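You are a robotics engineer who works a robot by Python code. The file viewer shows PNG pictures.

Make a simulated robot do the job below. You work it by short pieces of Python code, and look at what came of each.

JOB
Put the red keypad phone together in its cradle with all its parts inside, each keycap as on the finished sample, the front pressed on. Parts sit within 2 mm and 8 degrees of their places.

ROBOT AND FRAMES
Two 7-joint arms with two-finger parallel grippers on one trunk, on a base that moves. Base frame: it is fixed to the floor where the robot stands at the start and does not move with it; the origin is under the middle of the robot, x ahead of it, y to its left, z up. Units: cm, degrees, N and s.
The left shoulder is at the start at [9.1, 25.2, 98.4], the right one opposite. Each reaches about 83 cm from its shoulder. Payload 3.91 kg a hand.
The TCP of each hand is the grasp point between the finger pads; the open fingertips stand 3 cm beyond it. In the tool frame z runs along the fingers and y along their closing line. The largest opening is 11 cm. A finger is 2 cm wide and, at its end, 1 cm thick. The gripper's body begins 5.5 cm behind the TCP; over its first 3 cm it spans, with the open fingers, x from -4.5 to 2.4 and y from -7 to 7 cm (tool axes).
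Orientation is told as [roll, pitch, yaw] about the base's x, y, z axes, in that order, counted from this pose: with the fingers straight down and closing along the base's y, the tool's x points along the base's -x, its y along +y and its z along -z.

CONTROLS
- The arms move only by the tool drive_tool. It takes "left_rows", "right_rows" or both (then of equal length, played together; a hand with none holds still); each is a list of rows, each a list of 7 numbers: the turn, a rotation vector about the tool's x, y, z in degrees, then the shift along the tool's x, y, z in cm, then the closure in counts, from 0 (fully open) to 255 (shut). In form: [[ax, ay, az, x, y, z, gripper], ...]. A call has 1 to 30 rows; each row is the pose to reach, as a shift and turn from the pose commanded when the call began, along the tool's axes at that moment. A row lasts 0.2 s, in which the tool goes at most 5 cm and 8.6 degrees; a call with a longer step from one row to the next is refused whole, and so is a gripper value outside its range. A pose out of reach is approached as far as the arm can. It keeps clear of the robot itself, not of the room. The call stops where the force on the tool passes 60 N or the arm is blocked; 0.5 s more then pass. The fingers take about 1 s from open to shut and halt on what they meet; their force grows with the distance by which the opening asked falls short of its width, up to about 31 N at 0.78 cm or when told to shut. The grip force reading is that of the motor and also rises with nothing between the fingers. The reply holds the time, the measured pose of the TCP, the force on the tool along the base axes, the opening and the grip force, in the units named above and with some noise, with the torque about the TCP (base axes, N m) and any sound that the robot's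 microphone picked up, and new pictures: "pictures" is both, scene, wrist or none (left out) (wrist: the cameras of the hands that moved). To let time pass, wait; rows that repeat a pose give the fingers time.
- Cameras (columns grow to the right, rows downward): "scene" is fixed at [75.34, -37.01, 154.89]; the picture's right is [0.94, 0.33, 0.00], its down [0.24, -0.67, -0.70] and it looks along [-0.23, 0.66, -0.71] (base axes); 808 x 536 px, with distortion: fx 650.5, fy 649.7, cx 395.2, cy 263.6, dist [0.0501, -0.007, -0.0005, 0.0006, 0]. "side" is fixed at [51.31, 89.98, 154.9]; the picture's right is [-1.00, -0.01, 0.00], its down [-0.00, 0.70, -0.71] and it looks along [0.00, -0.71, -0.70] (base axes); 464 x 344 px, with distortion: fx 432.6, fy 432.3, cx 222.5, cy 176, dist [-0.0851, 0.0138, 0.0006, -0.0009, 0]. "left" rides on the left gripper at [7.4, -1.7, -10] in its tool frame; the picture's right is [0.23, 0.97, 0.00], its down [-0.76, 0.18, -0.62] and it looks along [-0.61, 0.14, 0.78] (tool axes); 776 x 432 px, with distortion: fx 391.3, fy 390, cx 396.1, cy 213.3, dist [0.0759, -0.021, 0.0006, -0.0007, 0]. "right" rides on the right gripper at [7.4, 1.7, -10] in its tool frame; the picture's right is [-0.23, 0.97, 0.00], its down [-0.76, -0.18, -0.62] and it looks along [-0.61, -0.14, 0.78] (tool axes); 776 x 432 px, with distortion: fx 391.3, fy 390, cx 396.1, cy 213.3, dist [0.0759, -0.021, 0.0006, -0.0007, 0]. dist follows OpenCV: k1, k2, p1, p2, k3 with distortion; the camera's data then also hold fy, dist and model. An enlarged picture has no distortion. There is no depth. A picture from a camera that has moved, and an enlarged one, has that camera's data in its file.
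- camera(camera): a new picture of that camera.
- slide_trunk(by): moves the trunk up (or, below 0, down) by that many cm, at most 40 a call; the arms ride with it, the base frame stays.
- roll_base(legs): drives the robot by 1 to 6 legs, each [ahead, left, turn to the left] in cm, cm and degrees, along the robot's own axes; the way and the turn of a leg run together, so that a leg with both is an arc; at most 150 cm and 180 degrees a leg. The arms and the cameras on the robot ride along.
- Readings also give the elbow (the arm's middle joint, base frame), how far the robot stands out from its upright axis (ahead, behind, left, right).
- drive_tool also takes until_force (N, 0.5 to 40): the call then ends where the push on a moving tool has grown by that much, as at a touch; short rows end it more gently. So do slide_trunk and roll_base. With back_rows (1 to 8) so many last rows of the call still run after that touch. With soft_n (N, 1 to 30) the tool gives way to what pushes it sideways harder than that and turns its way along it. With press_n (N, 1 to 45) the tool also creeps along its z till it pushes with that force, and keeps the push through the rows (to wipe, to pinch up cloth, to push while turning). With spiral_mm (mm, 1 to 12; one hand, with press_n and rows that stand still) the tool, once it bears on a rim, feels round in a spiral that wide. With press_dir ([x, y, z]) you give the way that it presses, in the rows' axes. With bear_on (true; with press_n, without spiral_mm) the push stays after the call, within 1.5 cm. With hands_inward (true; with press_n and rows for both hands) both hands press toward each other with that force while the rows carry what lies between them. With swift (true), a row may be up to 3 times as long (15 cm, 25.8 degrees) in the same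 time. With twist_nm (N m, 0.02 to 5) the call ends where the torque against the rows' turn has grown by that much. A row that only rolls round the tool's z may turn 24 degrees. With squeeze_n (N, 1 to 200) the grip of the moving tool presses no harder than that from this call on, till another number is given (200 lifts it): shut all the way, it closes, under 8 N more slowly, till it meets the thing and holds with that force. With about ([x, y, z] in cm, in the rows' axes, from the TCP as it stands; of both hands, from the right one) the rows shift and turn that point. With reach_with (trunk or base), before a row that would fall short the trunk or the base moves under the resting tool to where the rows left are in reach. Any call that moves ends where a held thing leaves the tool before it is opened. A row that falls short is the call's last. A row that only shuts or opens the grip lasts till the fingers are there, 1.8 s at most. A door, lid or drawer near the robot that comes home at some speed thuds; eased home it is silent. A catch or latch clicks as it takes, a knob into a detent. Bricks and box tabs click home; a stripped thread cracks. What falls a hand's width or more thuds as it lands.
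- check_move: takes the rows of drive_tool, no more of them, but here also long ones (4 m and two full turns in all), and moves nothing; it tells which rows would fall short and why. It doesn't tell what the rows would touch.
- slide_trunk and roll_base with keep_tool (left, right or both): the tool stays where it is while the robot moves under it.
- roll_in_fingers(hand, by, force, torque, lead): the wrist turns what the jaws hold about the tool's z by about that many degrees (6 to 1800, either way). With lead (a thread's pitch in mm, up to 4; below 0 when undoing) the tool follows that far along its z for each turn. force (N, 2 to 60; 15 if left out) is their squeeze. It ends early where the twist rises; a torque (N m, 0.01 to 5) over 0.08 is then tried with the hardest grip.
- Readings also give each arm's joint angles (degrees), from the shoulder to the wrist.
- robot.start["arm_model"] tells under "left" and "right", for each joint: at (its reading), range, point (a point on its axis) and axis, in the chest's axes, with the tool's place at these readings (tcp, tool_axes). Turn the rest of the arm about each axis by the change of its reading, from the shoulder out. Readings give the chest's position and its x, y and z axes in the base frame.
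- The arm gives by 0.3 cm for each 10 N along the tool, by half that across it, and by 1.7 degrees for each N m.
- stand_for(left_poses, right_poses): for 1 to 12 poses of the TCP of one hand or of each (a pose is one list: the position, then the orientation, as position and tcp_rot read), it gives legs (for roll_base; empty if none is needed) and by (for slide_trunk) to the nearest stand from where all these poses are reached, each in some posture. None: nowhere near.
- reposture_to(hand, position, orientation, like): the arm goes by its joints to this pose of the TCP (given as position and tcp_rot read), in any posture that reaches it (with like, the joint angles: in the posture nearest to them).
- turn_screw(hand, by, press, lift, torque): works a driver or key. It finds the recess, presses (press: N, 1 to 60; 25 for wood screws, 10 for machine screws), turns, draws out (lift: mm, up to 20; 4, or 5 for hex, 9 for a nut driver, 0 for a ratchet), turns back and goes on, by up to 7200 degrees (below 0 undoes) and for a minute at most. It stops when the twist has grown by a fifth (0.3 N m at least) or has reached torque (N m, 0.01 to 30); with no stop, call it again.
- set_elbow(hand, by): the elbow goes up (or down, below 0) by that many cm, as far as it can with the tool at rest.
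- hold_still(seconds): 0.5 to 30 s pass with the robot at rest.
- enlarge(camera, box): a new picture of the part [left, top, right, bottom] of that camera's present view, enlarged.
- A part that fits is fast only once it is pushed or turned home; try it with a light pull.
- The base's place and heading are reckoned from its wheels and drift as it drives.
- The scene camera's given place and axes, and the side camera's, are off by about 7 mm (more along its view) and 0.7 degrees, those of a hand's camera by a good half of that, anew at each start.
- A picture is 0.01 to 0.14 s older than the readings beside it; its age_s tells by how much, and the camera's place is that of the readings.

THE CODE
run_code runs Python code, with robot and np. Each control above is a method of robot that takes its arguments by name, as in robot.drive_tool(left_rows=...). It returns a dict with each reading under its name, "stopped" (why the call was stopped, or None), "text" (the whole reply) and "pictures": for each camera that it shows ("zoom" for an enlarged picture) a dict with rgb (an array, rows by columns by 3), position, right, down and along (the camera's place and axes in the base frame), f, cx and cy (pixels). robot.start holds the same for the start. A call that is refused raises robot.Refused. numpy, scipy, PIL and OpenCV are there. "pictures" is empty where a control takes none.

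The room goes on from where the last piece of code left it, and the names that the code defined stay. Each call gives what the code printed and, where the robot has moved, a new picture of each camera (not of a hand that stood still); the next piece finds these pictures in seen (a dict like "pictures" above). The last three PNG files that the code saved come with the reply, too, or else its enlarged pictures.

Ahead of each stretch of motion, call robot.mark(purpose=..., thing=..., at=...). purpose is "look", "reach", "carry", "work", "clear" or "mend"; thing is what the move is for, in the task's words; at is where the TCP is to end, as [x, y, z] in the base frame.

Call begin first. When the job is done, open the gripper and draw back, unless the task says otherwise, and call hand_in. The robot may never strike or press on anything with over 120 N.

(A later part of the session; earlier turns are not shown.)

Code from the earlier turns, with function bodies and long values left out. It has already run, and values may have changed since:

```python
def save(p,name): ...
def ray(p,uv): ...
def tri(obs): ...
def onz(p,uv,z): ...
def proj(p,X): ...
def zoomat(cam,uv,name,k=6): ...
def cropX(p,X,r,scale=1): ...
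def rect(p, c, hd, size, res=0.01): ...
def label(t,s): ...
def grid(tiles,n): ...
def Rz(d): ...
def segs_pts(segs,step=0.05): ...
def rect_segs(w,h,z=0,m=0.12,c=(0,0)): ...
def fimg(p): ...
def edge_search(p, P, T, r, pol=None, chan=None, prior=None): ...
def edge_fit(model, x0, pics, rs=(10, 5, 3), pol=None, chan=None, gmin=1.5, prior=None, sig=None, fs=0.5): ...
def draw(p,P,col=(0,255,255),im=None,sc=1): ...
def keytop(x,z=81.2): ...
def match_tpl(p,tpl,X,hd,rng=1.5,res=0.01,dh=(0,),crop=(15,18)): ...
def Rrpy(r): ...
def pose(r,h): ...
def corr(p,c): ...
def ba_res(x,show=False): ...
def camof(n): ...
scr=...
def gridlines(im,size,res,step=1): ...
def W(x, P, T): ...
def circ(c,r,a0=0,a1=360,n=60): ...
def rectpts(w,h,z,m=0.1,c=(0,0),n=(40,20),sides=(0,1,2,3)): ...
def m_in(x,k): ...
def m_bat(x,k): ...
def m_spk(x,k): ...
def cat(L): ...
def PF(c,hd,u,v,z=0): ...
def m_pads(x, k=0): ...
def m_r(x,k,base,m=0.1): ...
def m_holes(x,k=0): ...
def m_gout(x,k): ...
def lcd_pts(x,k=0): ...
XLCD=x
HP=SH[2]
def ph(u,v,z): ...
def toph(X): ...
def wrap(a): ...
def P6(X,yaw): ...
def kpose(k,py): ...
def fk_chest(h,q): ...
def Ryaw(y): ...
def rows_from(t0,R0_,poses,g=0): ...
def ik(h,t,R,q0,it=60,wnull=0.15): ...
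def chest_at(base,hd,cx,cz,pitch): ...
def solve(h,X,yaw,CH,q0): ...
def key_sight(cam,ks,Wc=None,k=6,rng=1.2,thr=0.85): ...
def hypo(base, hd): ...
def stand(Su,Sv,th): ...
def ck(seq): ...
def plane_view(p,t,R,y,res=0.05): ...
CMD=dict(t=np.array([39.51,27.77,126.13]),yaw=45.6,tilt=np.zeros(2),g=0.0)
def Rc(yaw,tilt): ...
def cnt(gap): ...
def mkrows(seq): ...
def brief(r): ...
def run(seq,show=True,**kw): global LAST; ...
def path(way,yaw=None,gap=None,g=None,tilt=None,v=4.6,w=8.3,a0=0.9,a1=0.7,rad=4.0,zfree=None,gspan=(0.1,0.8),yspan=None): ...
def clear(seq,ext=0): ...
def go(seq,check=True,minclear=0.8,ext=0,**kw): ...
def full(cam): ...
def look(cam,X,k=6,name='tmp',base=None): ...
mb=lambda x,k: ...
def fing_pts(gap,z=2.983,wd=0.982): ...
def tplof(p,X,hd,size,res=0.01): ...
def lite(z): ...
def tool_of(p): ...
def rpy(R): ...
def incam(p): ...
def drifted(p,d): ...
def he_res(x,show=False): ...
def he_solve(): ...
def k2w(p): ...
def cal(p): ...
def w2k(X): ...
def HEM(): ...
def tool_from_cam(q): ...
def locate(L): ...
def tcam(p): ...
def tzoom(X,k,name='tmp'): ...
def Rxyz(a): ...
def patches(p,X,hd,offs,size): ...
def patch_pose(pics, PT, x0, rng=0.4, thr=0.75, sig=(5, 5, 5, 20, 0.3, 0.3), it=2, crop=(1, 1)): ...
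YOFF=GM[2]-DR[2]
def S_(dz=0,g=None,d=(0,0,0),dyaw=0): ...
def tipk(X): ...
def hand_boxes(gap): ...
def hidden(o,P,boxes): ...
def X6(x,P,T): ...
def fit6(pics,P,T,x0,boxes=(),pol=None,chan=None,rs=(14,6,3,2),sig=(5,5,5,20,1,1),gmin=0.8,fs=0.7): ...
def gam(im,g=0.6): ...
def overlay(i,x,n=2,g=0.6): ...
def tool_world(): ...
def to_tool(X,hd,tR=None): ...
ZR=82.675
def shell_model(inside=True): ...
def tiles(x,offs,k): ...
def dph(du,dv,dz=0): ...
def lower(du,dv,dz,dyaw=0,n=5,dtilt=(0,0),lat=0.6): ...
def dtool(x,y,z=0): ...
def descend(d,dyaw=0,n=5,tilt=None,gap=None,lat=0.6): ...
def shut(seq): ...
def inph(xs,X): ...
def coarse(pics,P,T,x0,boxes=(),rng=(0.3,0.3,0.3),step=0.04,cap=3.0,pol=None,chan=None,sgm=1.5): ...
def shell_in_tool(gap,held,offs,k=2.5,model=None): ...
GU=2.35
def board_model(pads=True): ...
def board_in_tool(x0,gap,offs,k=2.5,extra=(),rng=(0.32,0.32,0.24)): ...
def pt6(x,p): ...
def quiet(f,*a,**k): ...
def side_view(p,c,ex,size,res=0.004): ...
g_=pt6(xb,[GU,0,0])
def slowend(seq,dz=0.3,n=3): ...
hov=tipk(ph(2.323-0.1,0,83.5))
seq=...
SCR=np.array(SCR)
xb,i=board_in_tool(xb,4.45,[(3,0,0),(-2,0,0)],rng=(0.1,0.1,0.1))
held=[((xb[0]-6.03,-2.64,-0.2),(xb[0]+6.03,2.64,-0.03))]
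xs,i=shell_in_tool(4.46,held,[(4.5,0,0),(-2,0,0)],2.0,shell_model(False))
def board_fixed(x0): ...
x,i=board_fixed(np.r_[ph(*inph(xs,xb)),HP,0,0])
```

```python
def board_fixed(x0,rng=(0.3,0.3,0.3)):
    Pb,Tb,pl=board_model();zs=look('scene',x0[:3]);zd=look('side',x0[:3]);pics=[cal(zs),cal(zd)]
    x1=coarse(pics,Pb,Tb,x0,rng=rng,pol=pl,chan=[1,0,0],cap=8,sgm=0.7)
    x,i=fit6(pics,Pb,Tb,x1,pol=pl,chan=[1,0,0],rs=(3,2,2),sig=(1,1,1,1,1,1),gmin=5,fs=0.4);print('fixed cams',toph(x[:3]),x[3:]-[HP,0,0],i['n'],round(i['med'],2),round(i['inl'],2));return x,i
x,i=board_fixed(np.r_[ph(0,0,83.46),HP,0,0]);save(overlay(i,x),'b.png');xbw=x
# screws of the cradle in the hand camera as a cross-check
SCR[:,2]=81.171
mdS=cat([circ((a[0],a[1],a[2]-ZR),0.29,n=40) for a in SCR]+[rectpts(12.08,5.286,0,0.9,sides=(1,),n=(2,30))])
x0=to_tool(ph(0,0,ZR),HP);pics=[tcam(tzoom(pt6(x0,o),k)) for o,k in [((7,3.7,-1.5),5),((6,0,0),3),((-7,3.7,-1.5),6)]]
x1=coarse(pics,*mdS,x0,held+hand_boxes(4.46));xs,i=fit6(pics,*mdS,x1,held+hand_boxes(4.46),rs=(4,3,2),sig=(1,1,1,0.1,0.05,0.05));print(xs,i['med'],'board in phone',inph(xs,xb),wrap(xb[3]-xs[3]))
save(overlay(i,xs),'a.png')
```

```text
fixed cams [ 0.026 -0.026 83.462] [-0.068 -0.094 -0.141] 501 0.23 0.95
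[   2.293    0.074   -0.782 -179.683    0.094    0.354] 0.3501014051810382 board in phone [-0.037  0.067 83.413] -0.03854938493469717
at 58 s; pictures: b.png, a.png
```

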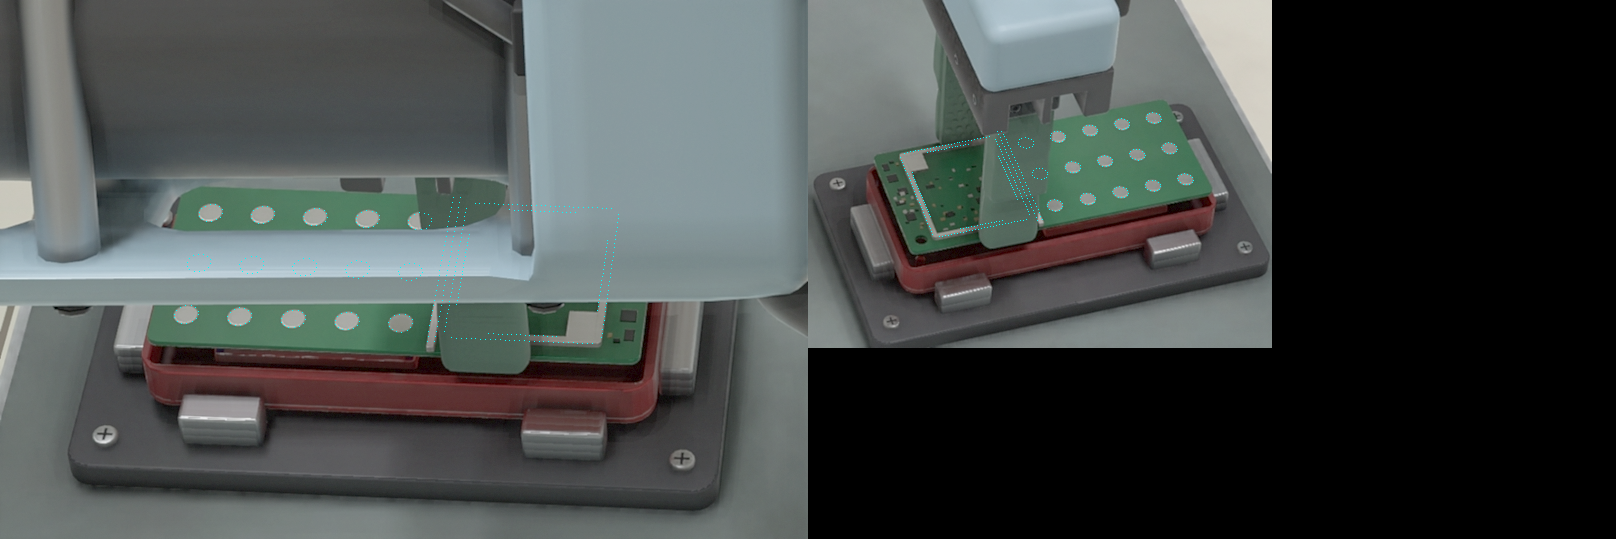

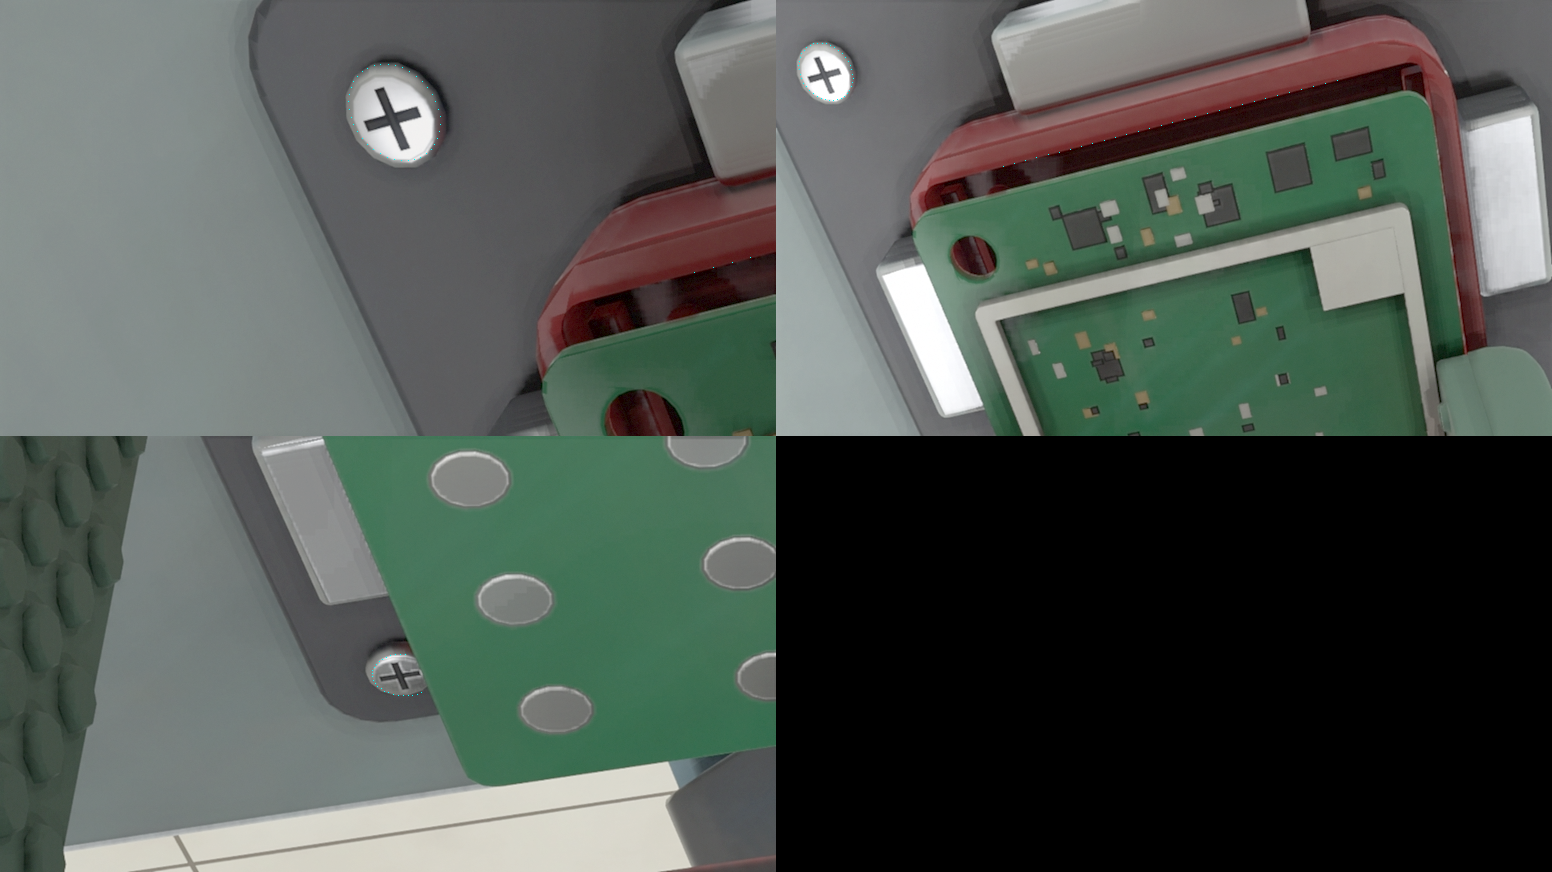

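```python
def shell_shift():
    out=[]
    for cam,ref,offs in [('scene','s_shell',[(-6.1,-2.7),(6.1,-2.7)]),('side','d_shell6',[(6.1,2.7),(-6.1,2.7)])]:
        z=cal(look(cam,ph(0,0,82.3)))
        for o in offs:
            X=ph(o[0],o[1],82.1);tp=rect(cal(ref),X,HP,(1.0,0.8),0.01)
            s_,Y,h=match_tpl(z,tp,X,HP,rng=0.2,crop=(1,1));out.append(np.r_[toph(Y)[:2]-o,s_])
    return np.array(out)
print(shell_shift())
seq=slowend(lower(-0.02,0.02,-0.3,0.06,n=3,lat=0.4),0.25,3)
r=run(seq)
xbw,i=board_fixed(np.r_[ph(0,0,82.9),HP,0,0],rng=(0.16,0.16,0.16));save(overlay(i,xbw),'b.png')
```

```text
[[ 0.077 -0.104  0.827]
 [ 0.035 -0.019  0.944]
 [ 0.039  0.007  0.968]
 [ 0.034 -0.023  0.866]]
t59.1 pos[45.26, 21.65, 85.82] rot[0.1, 0.2, -164.3] F[0.3, -0.4, 0.0] gap4.46 gf11.3 q[118, 33, -118, 126, -103, 68, 124] trunk9.0  err [ 0.007 -0.055 -0.093] {"right joints allow a turn about the tool's z of": [50.0, -300.0]}
fixed cams [ 0.014  0.043 82.844] [-0.075 -0.077 -0.126] 491 0.21 0.95
at 59 s; pictures: scene, right, side, b.png
```

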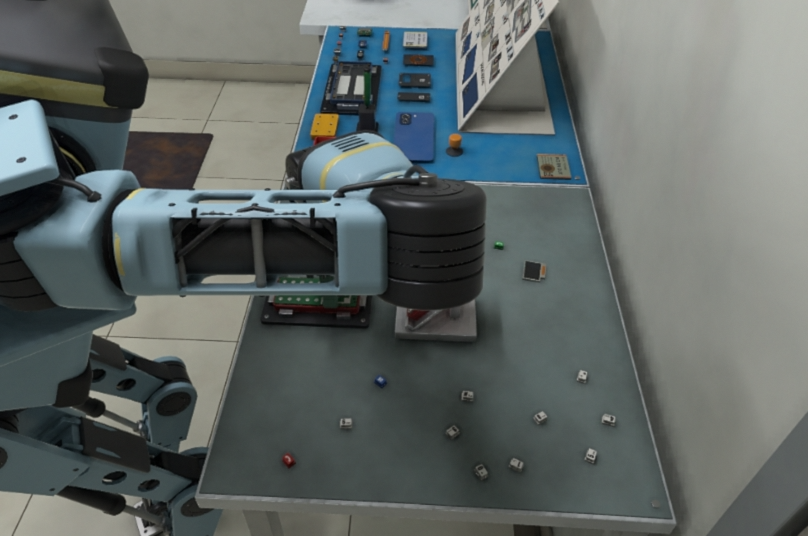

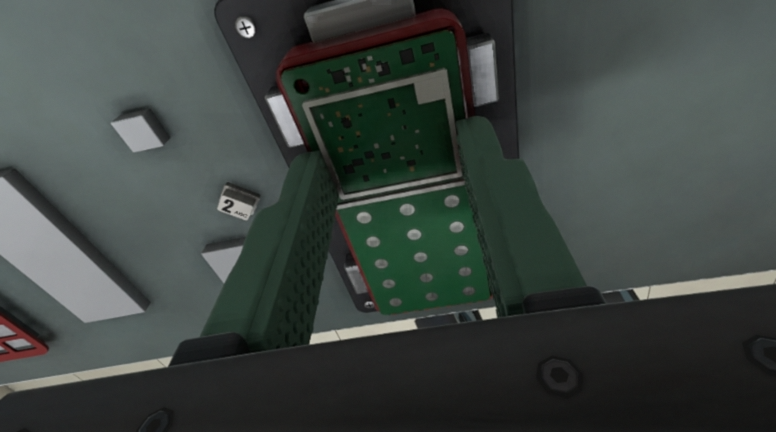

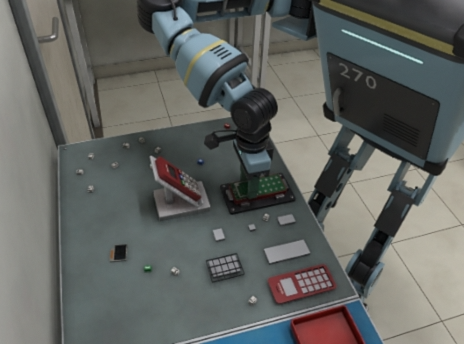

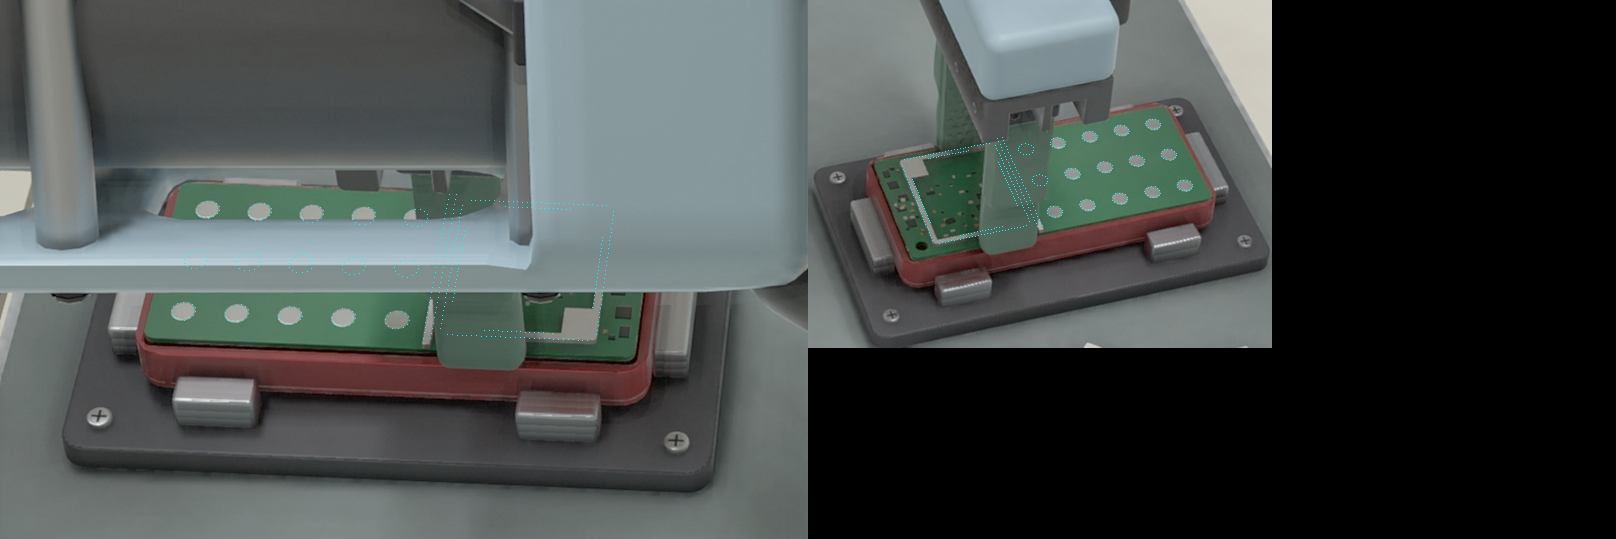

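```python
def seg(a,b,n):
    a,b=np.array(a,float),np.array(b,float);return a+np.linspace(0,1,n)[:,None]*(b-a),np.tile((b-a)/np.linalg.norm(b-a),(n,1))
def wall_off(p,sg,spans,z,v):
    o=[]
    for a,b in spans:
        P_,T_=seg(ph(a,sg*v,z),ph(b,sg*v,z),30)
        q,n,g,ok=edge_search(p,P_,T_,4,pol=-sg,chan=[1,-.5,-.5]);Y=np.array([toph(onz(p,u,z)) for u in q]);o.append(np.median(Y[:,1]))
    return np.array(o)
zs=cal(look('scene',ph(0,0,82.3)));zd=cal(look('side',ph(0,0,82.3)))
ims=[]
for p,ref,sg in [(zs,cal('s_shell'),-1),(zd,cal('d_shell6'),1)]:
    sp=[(-2.8,-1),(-1,1),(1,2.8)]
    print(wall_off(ref,sg,sp,81.25,2.88),wall_off(p,sg,sp,81.25,2.88))
    for q in (ref,p): ims.append(gam(rect(q,ph(0,sg*2.9,82.3),HP,(14,2.4),0.01)))
save(grid(ims,1),'a.png')
pics=[tcam(tzoom([-3.7,y,0],6)) for y in (-2.4,2.4)]
save(grid([gam(p['rgb'],0.5) for p in pics],2),'b.png')
```

```text
[-2.736 -2.736 -2.736] [-2.736 -2.736 -2.736]
[2.692 2.695 2.694] [2.686 2.694 2.707]
at 59 s; pictures: a.png, b.png
```

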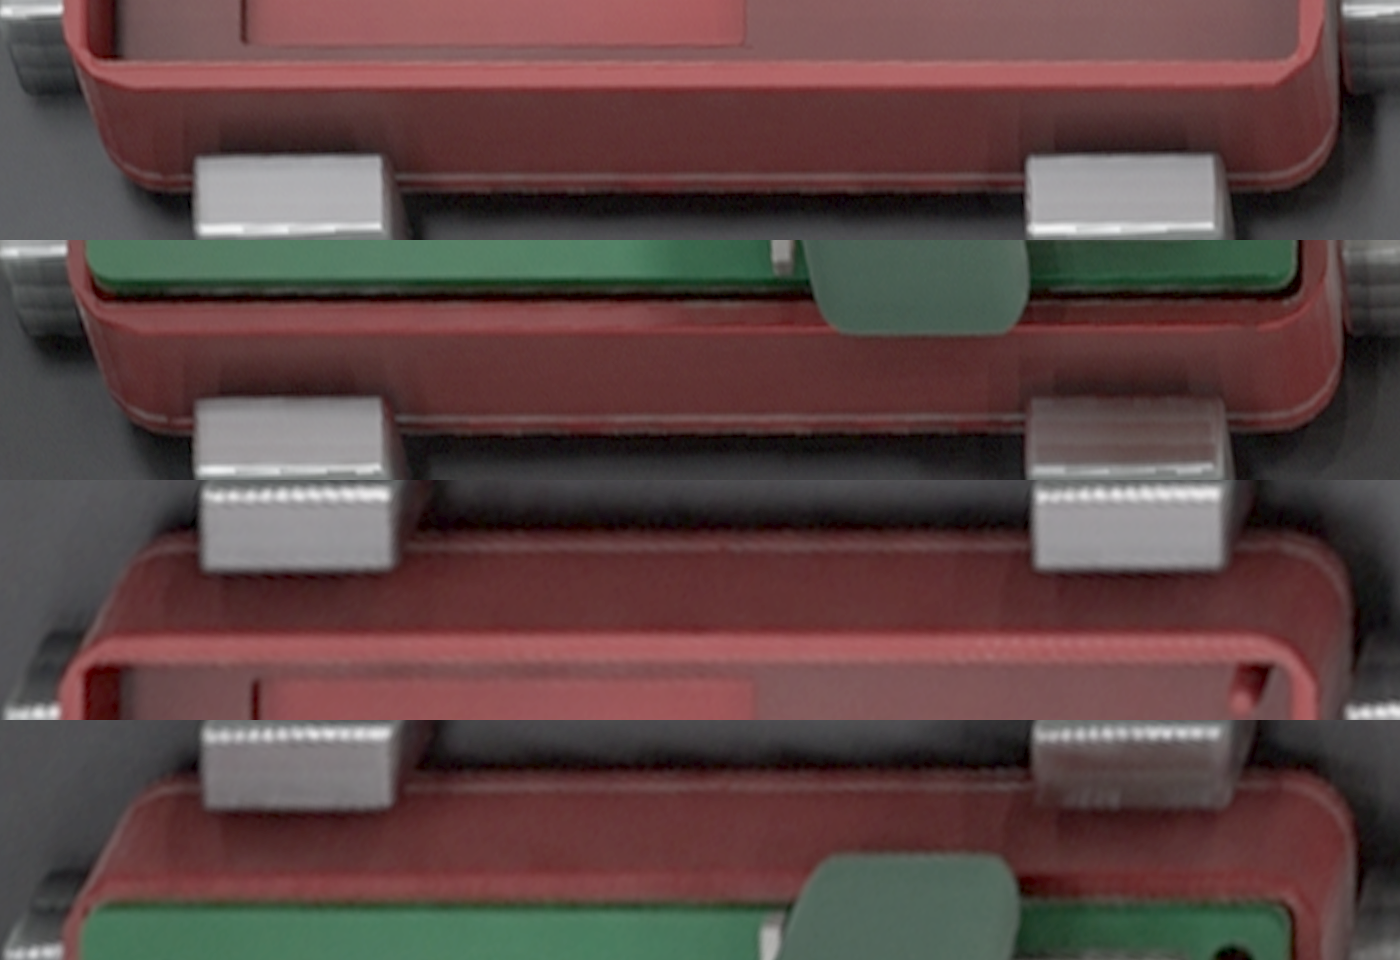

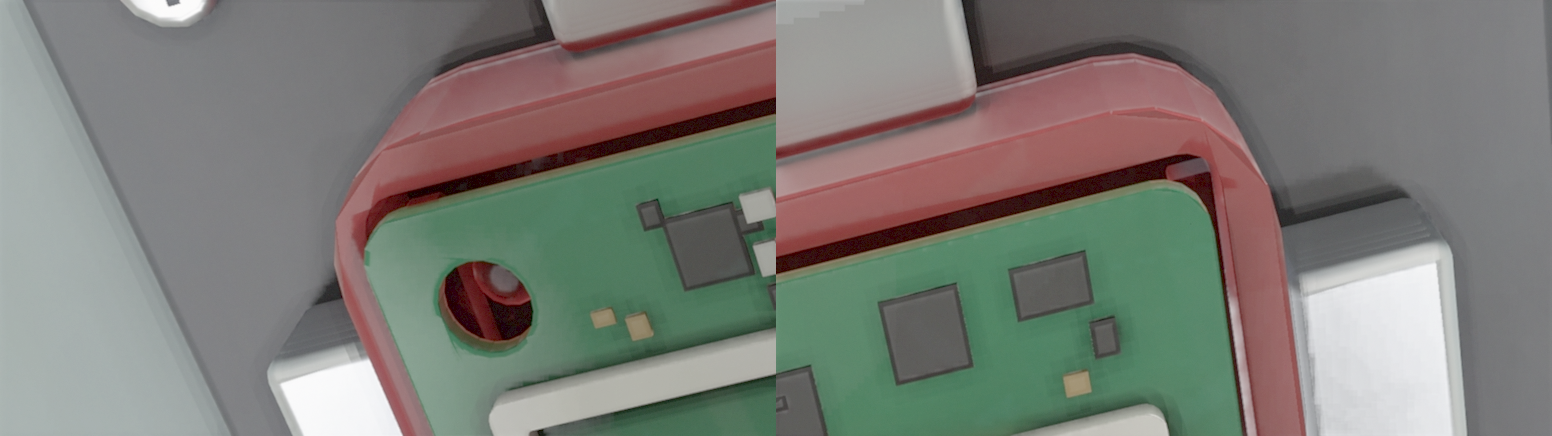

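```python
SU,SV=0.036,0.003
seq=[S_(0,d=dph(0.02,-0.03),dyaw=0.05)];seq=slowend(seq,0.09,2)
r=run(seq)
xbw,i=board_fixed(np.r_[ph(0.03,0,82.75),HP,0,0],rng=(0.12,0.12,0.12))
xb,i=board_in_tool(xb,4.45,[(3,0,0),(-2,0,0)],rng=(0.1,0.1,0.1))
pics=[tcam(tzoom([-3.7,y,0],6)) for y in (-2.4,2.4)]
save(grid([gam(p['rgb'],0.5) for p in pics],2),'b.png')
```

```text
t59.8 pos[45.28, 21.67, 85.85] rot[0.1, 0.2, -164.3] F[0.4, 0.6, -0.4] gap4.46 gf11.7 q[118, 34, -118, 126, -103, 68, 124] trunk9.0  err [-0.    -0.012  0.027] {"right joints allow a turn about the tool's z of": [50.0, -300.0]}
fixed cams [ 0.025 -0.052 82.826] [-0.108 -0.037 -0.073] 500 0.21 0.94
board [   2.325    0.008   -0.041 -179.725   -0.131    0.141] 578 0.44 0.83 start [   2.325    0.008   -0.044 -179.721   -0.151    0.082]
at 60 s; pictures: scene, side, b.png
```

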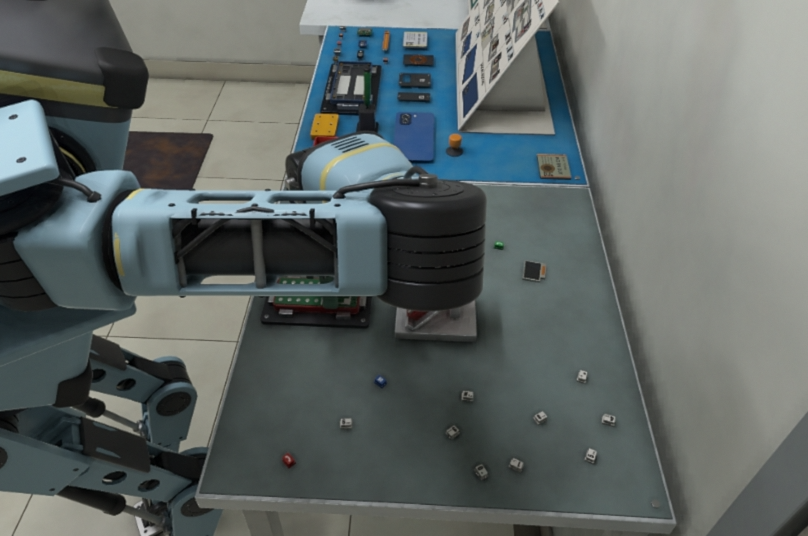

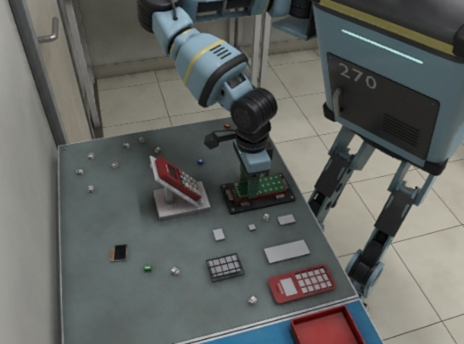

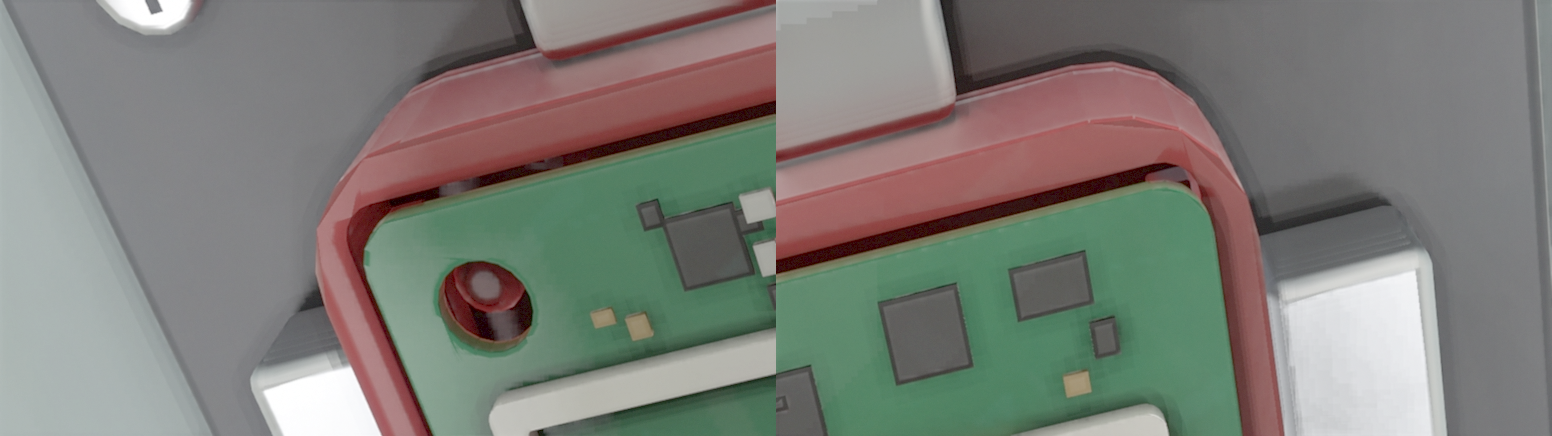

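```python
r=run(slowend([S_(0,d=dph(0.005,0.01))],0.11,3)[1:])
xbw,i=board_fixed(np.r_[ph(0.03,0,82.72),HP,0,0],rng=(0.12,0.12,0.12))
xb,i=board_in_tool(xb,4.45,[(3,0,0),(-2,0,0)],rng=(0.1,0.1,0.1))
pics=[tcam(tzoom([-3.7,y,0],6)) for y in (-2.4,2.4)]
save(grid([gam(p['rgb'],0.5) for p in pics],2),'b.png')
```

```text
t60.7 pos[45.47, 21.63, 85.75] rot[0.1, 0.1, -164.2] F[0.1, -0.3, 0.5] gap4.46 gf12.2 q[118, 34, -118, 126, -103, 67, 124] trunk9.0  err [ 0.188 -0.063  0.037] {"right joints allow a turn about the tool's z of": [50.0, -300.0]}
fixed cams [ 0.087 -0.057 82.642] [-0.05  -0.015 -0.223] 497 0.21 0.95
board [   2.329    0.008   -0.048 -179.723   -0.117   -0.068] 585 0.43 0.83 start [   2.325    0.008   -0.041 -179.725   -0.131    0.141]
at 61 s; pictures: scene, side, b.png
```

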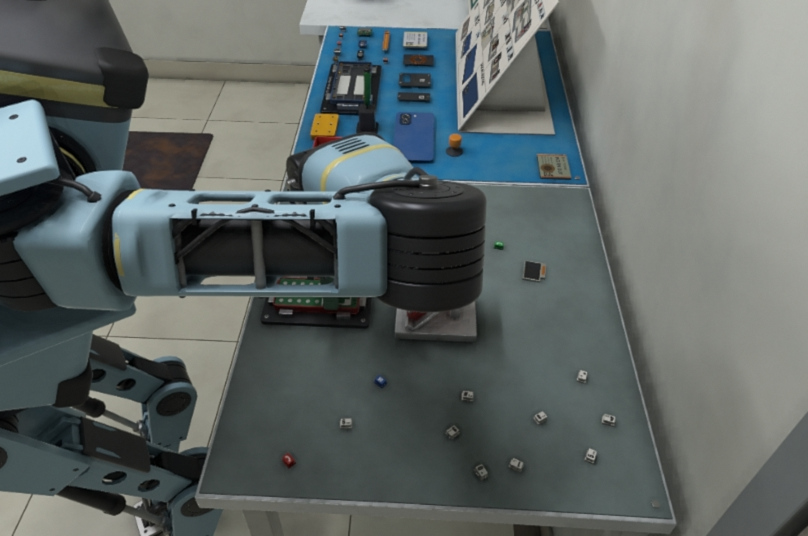

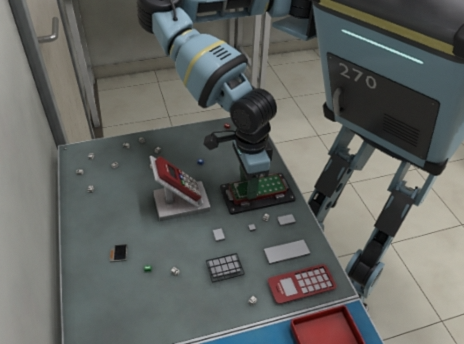

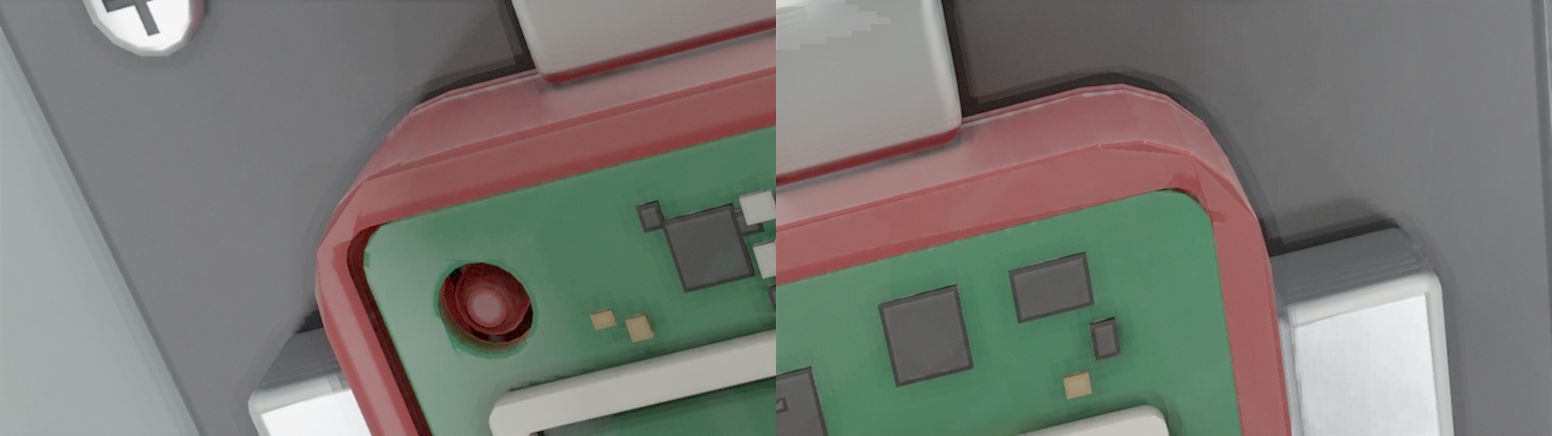

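```python
robot.mark(purpose='clear',thing='circuit board',at=[float(a) for a in CMD['t']+[0,0,3]])
r=run([S_(0,cnt(5.1))])
xb,i=board_in_tool(xb-[0,0,0.35,0,0,0],5.1,[(3,0,0),(-2,0,0)],rng=(0.16,0.16,0.36))
xbw,i=board_fixed(np.r_[ph(0.05,0,82.3),HP,0,0],rng=(0.16,0.16,0.36));save(overlay(i,xbw),'b.png')
```

```text
t61.5 pos[45.47, 21.63, 85.76] rot[0.1, 0.1, -164.2] F[-0.3, -0.2, 0.4] gap5.36 gf0.0 q[118, 34, -118, 126, -103, 67, 124] trunk9.0  err [ 0.188 -0.063  0.047] {'left_mean force': [0.0, 0.29, 0.02], 'right_mean force': [-0.18, -0.12, 0.3], "right joints allow a turn about the tool's z of": [50.0, -300.0]}
board [   2.34    -0.053   -0.44  -179.759    0.081    0.16 ] 653 0.4 0.89 start [   2.329    0.008   -0.398 -179.723   -0.117   -0.068]
fixed cams [ 0.081 -0.009 82.266] [ 0.09  -0.122 -0.018] 463 0.17 0.96
at 62 s; pictures: scene, right, side, b.png
```

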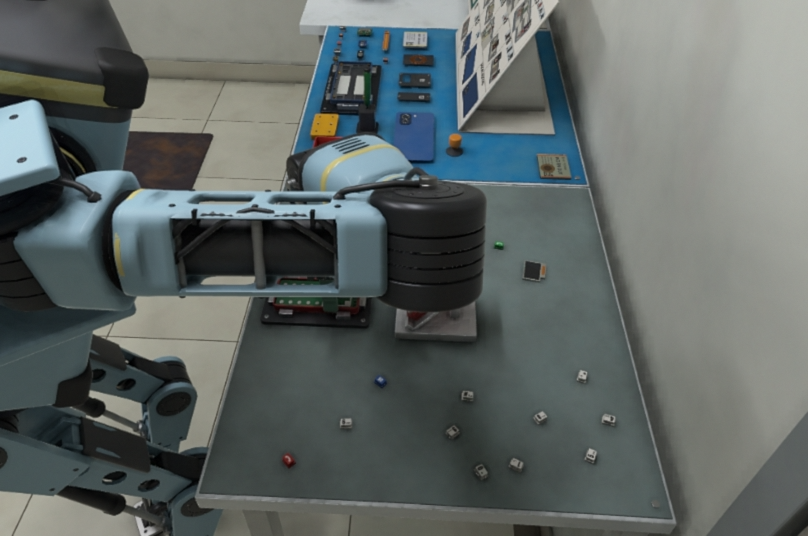

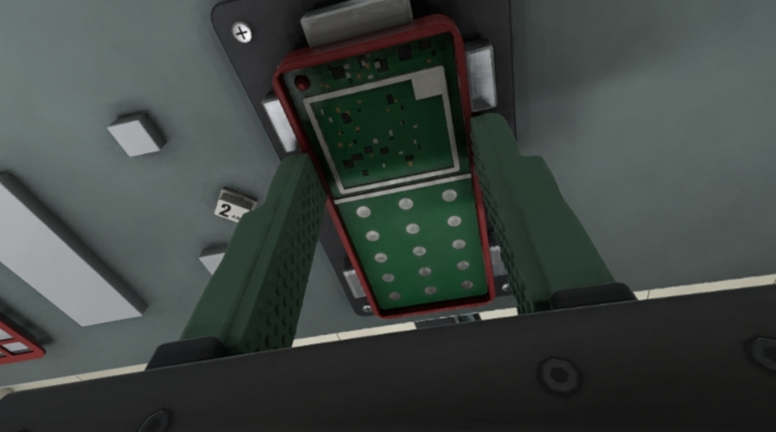

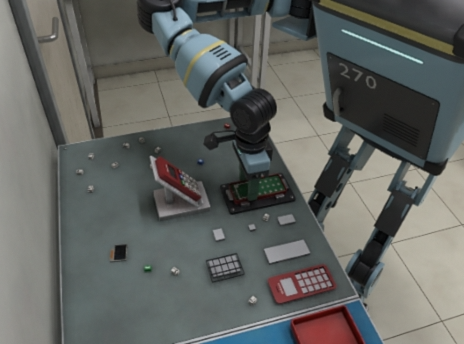

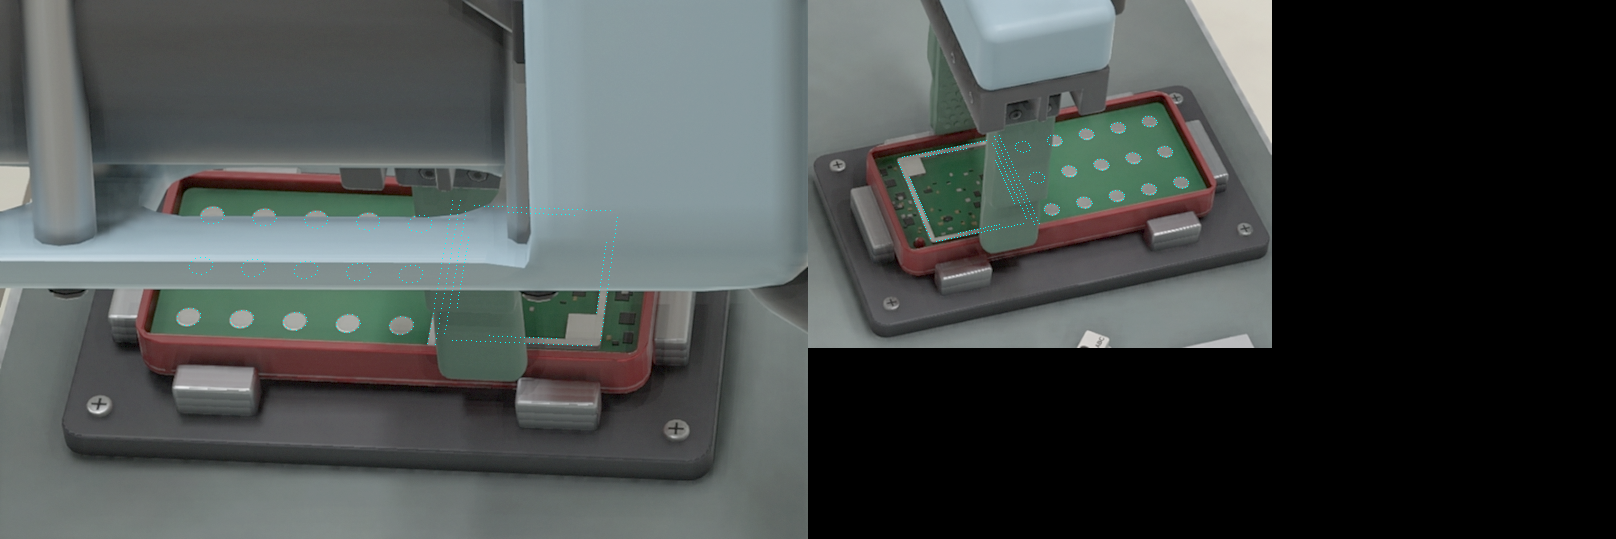

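```python
BW=xbw.copy();ZB=82.266
hov=tipk(np.r_[XLCD[:2],81.7])
seq=slowend(path([CMD['t']+[0,0,4.5],tipk(ph(11,8.5,87.5)),hov+[0,0,5.5],hov+[0,0,0.3]],yaw=XLCD[2]-90+YOFF,gap=4.3,rad=5,a1=0.4,gspan=(0.3,0.8),yspan=(3,3)),0.3,2)
print(len(seq),clear(seq))
robot.mark(purpose='reach',thing='display',at=[float(a) for a in hov-[0,0,1.27]])
r=go(seq)
LP=patches(cal('s_lcd6'),np.r_[XLCD[:2],XLCD[3]],XLCD[2],[(-1.35,-1.7),(-1.35,1.7),(0.8,1.7),(0.8,-1.6),(1.3,1.1),(1.3,-0.9)],(0.62,0.62))
x0=to_tool(np.r_[XLCD[:2],XLCD[3]],XLCD[2]);zl=tcam(tzoom(x0[:3],3.2,'r_lcd1'))
save(grid([gam(rect(cal('s_lcd6'),np.r_[XLCD[:2],XLCD[3]],XLCD[2],(5,5),0.01)),gam(rect(zl,x0[:3],x0[3],(5,5),0.01)),gam(zl['rgb'])],3),'a.png');print(x0)
```

```text
20 2.27
t66.1 pos[72.82, 38.22, 84.59] rot[0.0, -0.1, -84.1] F[0.5, -0.2, 0.1] gap4.32 gf0.2 q[106, 13, -105, 36, -81, 75, -28] trunk9.0  err [ 0.107  0.049 -0.061] {"right joints allow a turn about the tool's z of": [200.0, -140.0]}
[-0.167 -0.114 -1.11  90.396  0.146 -0.026]
at 66 s; pictures: scene, right, side
```

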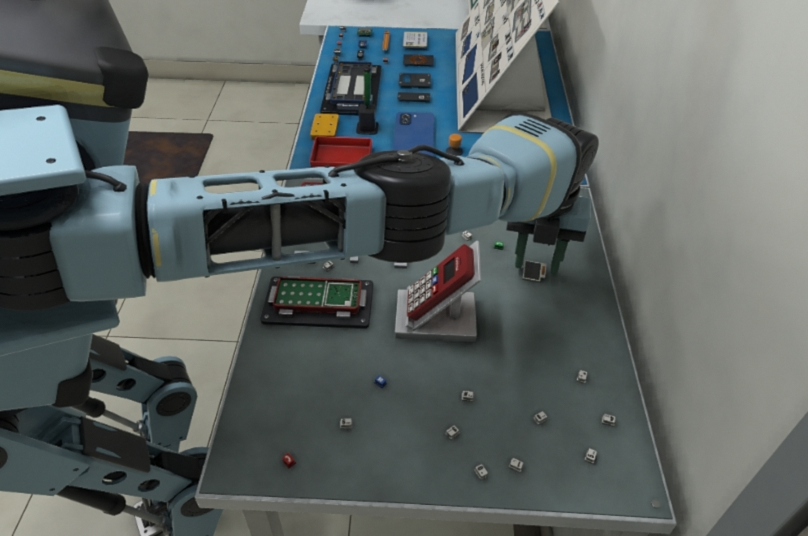

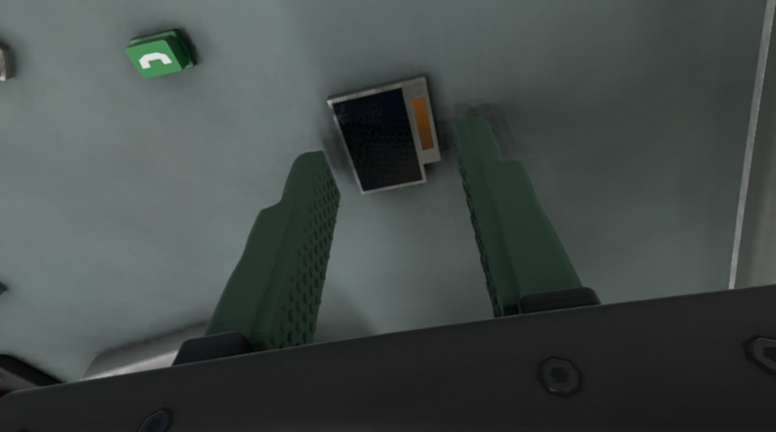

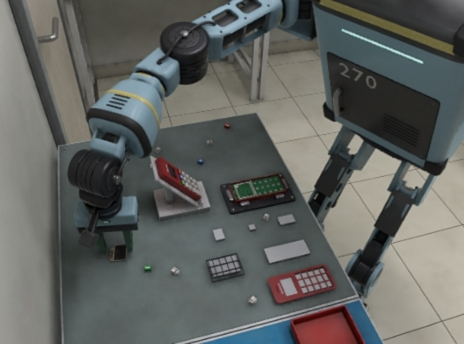

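```python
pics=[cal('s_lcd6'),cal('d_lcd')]
xsc,i=edge_fit(lambda x,k:m_r(x,k,XLCD,0.15),[-0.35,0,80.6,2.45,3.85],pics,rs=(5,3,2),pol=-1);print(xsc,i['med'],i['inl'])
xor_,i=edge_fit(lambda x,k:m_r(x,k,XLCD,0.08),[1.3,0.35,80.6,0.42,2.0],pics,rs=(6,3,2),pol=1,chan=[1,0,-1]);print(xor_,i['med'],i['inl'])
LM=cat([rectpts(xsc[3],xsc[4],xsc[2]-XLCD[3],0.15,c=xsc[:2],n=(30,40)),rectpts(xor_[3],xor_[4],xor_[2]-XLCD[3],0.08,c=xor_[:2],n=(4,20))])
def lcd_in_tool(x0,gap,rng=(0.3,0.3,0.24)):
    zl=tcam(tzoom(x0[:3],3.2));bx=hand_boxes(gap)
    x1=coarse([zl],*LM,x0,bx,rng=rng,pol=-1,chan=[0,0,1]);x,i=fit6([zl],*LM,x1,bx,pol=-1,chan=[0,0,1],rs=(4,3,2),sig=(1,1,1,2,1,1));print('lcd',x,i['n'],round(i['med'],2),round(i['inl'],2));return x,i
xl,i=lcd_in_tool(x0,4.32);save(overlay(i,xl,1),'a.png')
BW,i=board_fixed(BW,rng=(0.08,0.08,0.08));print(shell_shift())
```

```text
[-0.349  0.002 80.619  2.428  3.77 ] 0.03953640924346452 1.0
[ 1.317  0.394 80.619  0.437  1.981] 0.033118671454138986 1.0
lcd [-0.18  -0.105 -1.069 90.234  0.12   0.009] 194 0.06 1.0
fixed cams [ 0.082 -0.004 82.27 ] [ 0.16   0.08  -0.028] 930 0.16 1.0
[[ 0.062 -0.041  0.853]
 [ 0.035 -0.003  0.984]
 [ 0.041  0.016  0.972]
 [ 0.043 -0.001  0.885]]
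at 66 s; pictures: a.png
```

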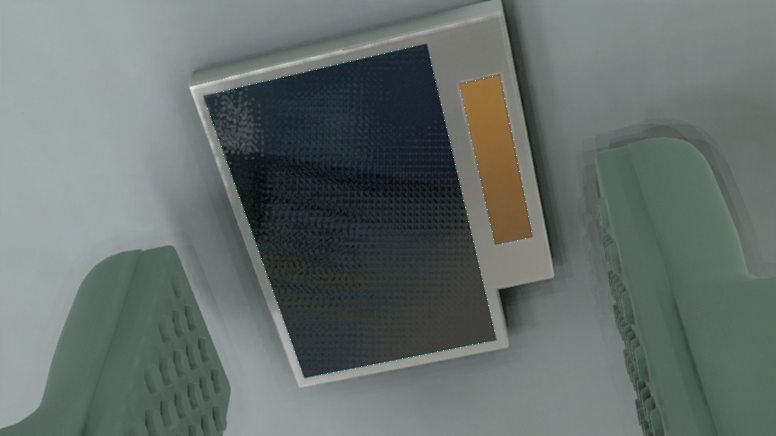

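```python
seq=descend(dtool(xl[0],xl[1],xl[2]-0.18),dyaw=xl[3]-90,n=5,gap=3.9)
robot.mark(purpose='reach',thing='display',at=[float(a) for a in seq[-1][0]])
r=run(shut(seq),squeeze_n=10)
xl,i=lcd_in_tool(np.array([0,0,0.18,90,0,0]),3.35);save(overlay(i,xl,1),'a.png')
```

```text
t68.1 pos[72.73, 38.35, 83.38] rot[0.0, -0.2, -83.8] F[-0.5, -0.3, -0.5] gap3.36 gf9.0 q[105, 12, -105, 34, -81, 74, -29] trunk9.0  err [ 0.14   0.011 -0.022] {'left_mean force': [0.2, 0.03, 0.03], 'right_mean force': [0.0, -0.1, -0.06], "right joints allow a turn about the tool's z of": [200.0, -140.0]}
lcd [ 0.01  -0.003  0.157 90.13   0.034  0.23 ] 194 0.07 1.0
at 68 s; pictures: scene, right, side, a.png
```

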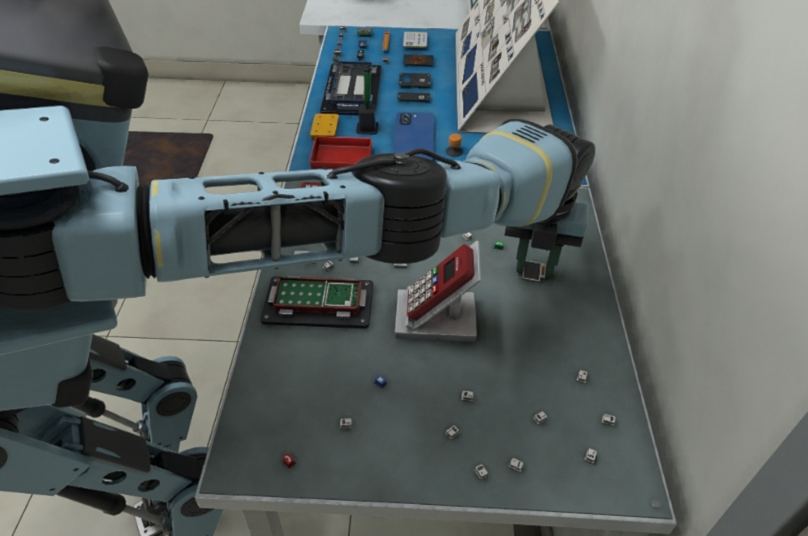

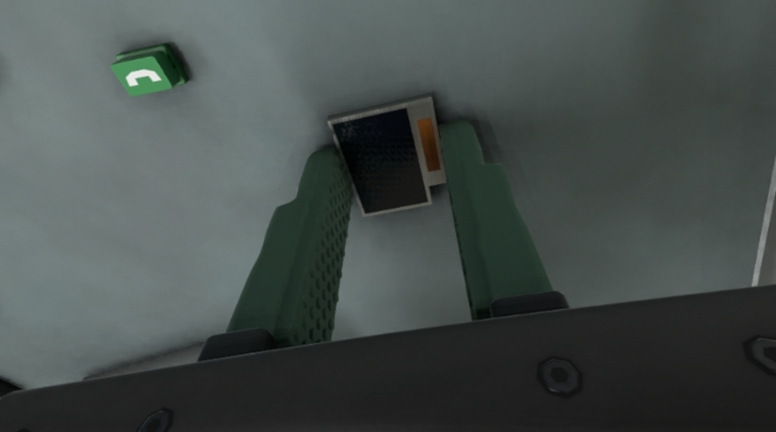

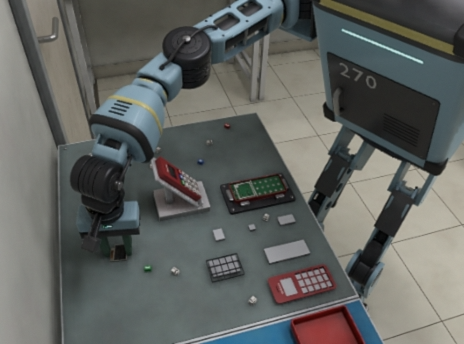

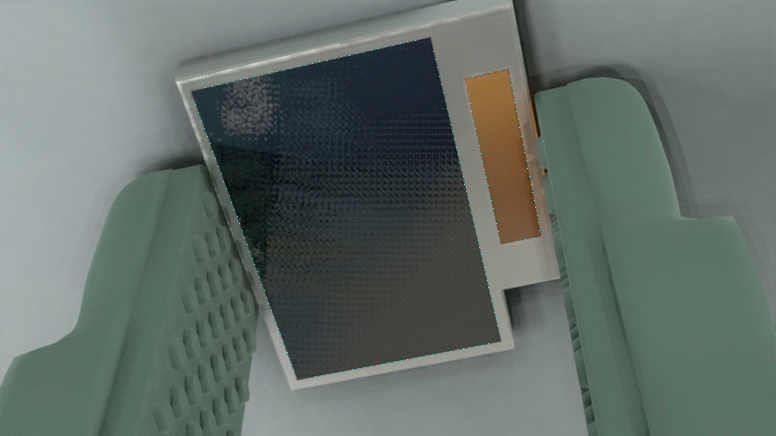

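```python
hov=tipk(ph(3.218-0.12,0.02,83.1))
seq=slowend(path([CMD['t']+[0,0,7],tipk(ph(11,9,87.5)),hov+[0,0,3.5],hov+[0,0,0.3]],yaw=HP+0.16-90.13+YOFF-0.05,rad=5,a1=0.35,yspan=(3,3)),0.3,2)
print(len(seq),clear(seq,1.1))
robot.mark(purpose='carry',thing='display',at=[float(a) for a in hov-[0,0,0.55]])
r=go(seq,ext=1.1)
def lcd_vs_seat():
    global xl,xb
    xl,i=lcd_in_tool(xl,3.36,rng=(0.08,0.08,0.08))
    xb,i=board_in_tool(to_tool(BW[:3],BW[3]),3.36,[(3,0.5,0),(-2,0,0)],extra=[((-2.1,-1.75,-0.27),(2.1,1.75,0.2))])
    Rb=Rxyz([xb[4],xb[5],xb[3]]);d=Rb.T@(xl[:3]-xb[:3])-[3.136,0,0];print('lcd top rel. seat',d,'yaw',xl[3]-xb[3]);save(overlay(i,xb),'a.png')
    zs=look('scene',ph(3,0,83));zd=look('side',ph(3,0,83));x0=np.r_[BW[:3]+Rz(BW[3])@(d+[3.136,0,0]),BW[3],0,0]
    x,i=fit6([cal(zs),cal(zd)],*LM,x0,pol=-1,chan=[0,0,1],rs=(3,2,2),sig=(1,1,1,1,.2,.2),gmin=4,fs=0.4);print('fixed',Rz(-BW[3])@(x[:3]-BW[:3])-[3.136,0,0],x[3]-BW[3],i['n'],i['inl']);save(overlay(i,x),'b.png')
    return d
d=lcd_vs_seat()
```

```text
20 3.58
t72.5 pos[46.18, 21.93, 85.95] rot[-0.3, -0.1, -74.4] F[1.1, -0.1, 0.1] gap3.35 gf8.7 q[118, 35, -116, 125, -101, 69, 32] trunk9.0  err [ 0.066 -0.02  -0.112] {"right joints allow a turn about the tool's z of": [140.0, -200.0]}
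lcd [ 0.007 -0.003  0.155 90.13   0.081  0.218] 194 0.08 1.0
board [-0.049 -3.141 -0.803 90.531  0.028 -0.328] 355 0.42 0.95 start [ 0.02  -3.16  -0.731 90.547 -0.052 -0.365]
lcd top rel. seat [ 0.007 -0.084  0.94 ] yaw -0.4009717092245637
fixed [-0.016 -0.149  0.884] -0.4423880428515954 203 0.9852216748768473
at 73 s; pictures: scene, right, side, a.png, b.png
```

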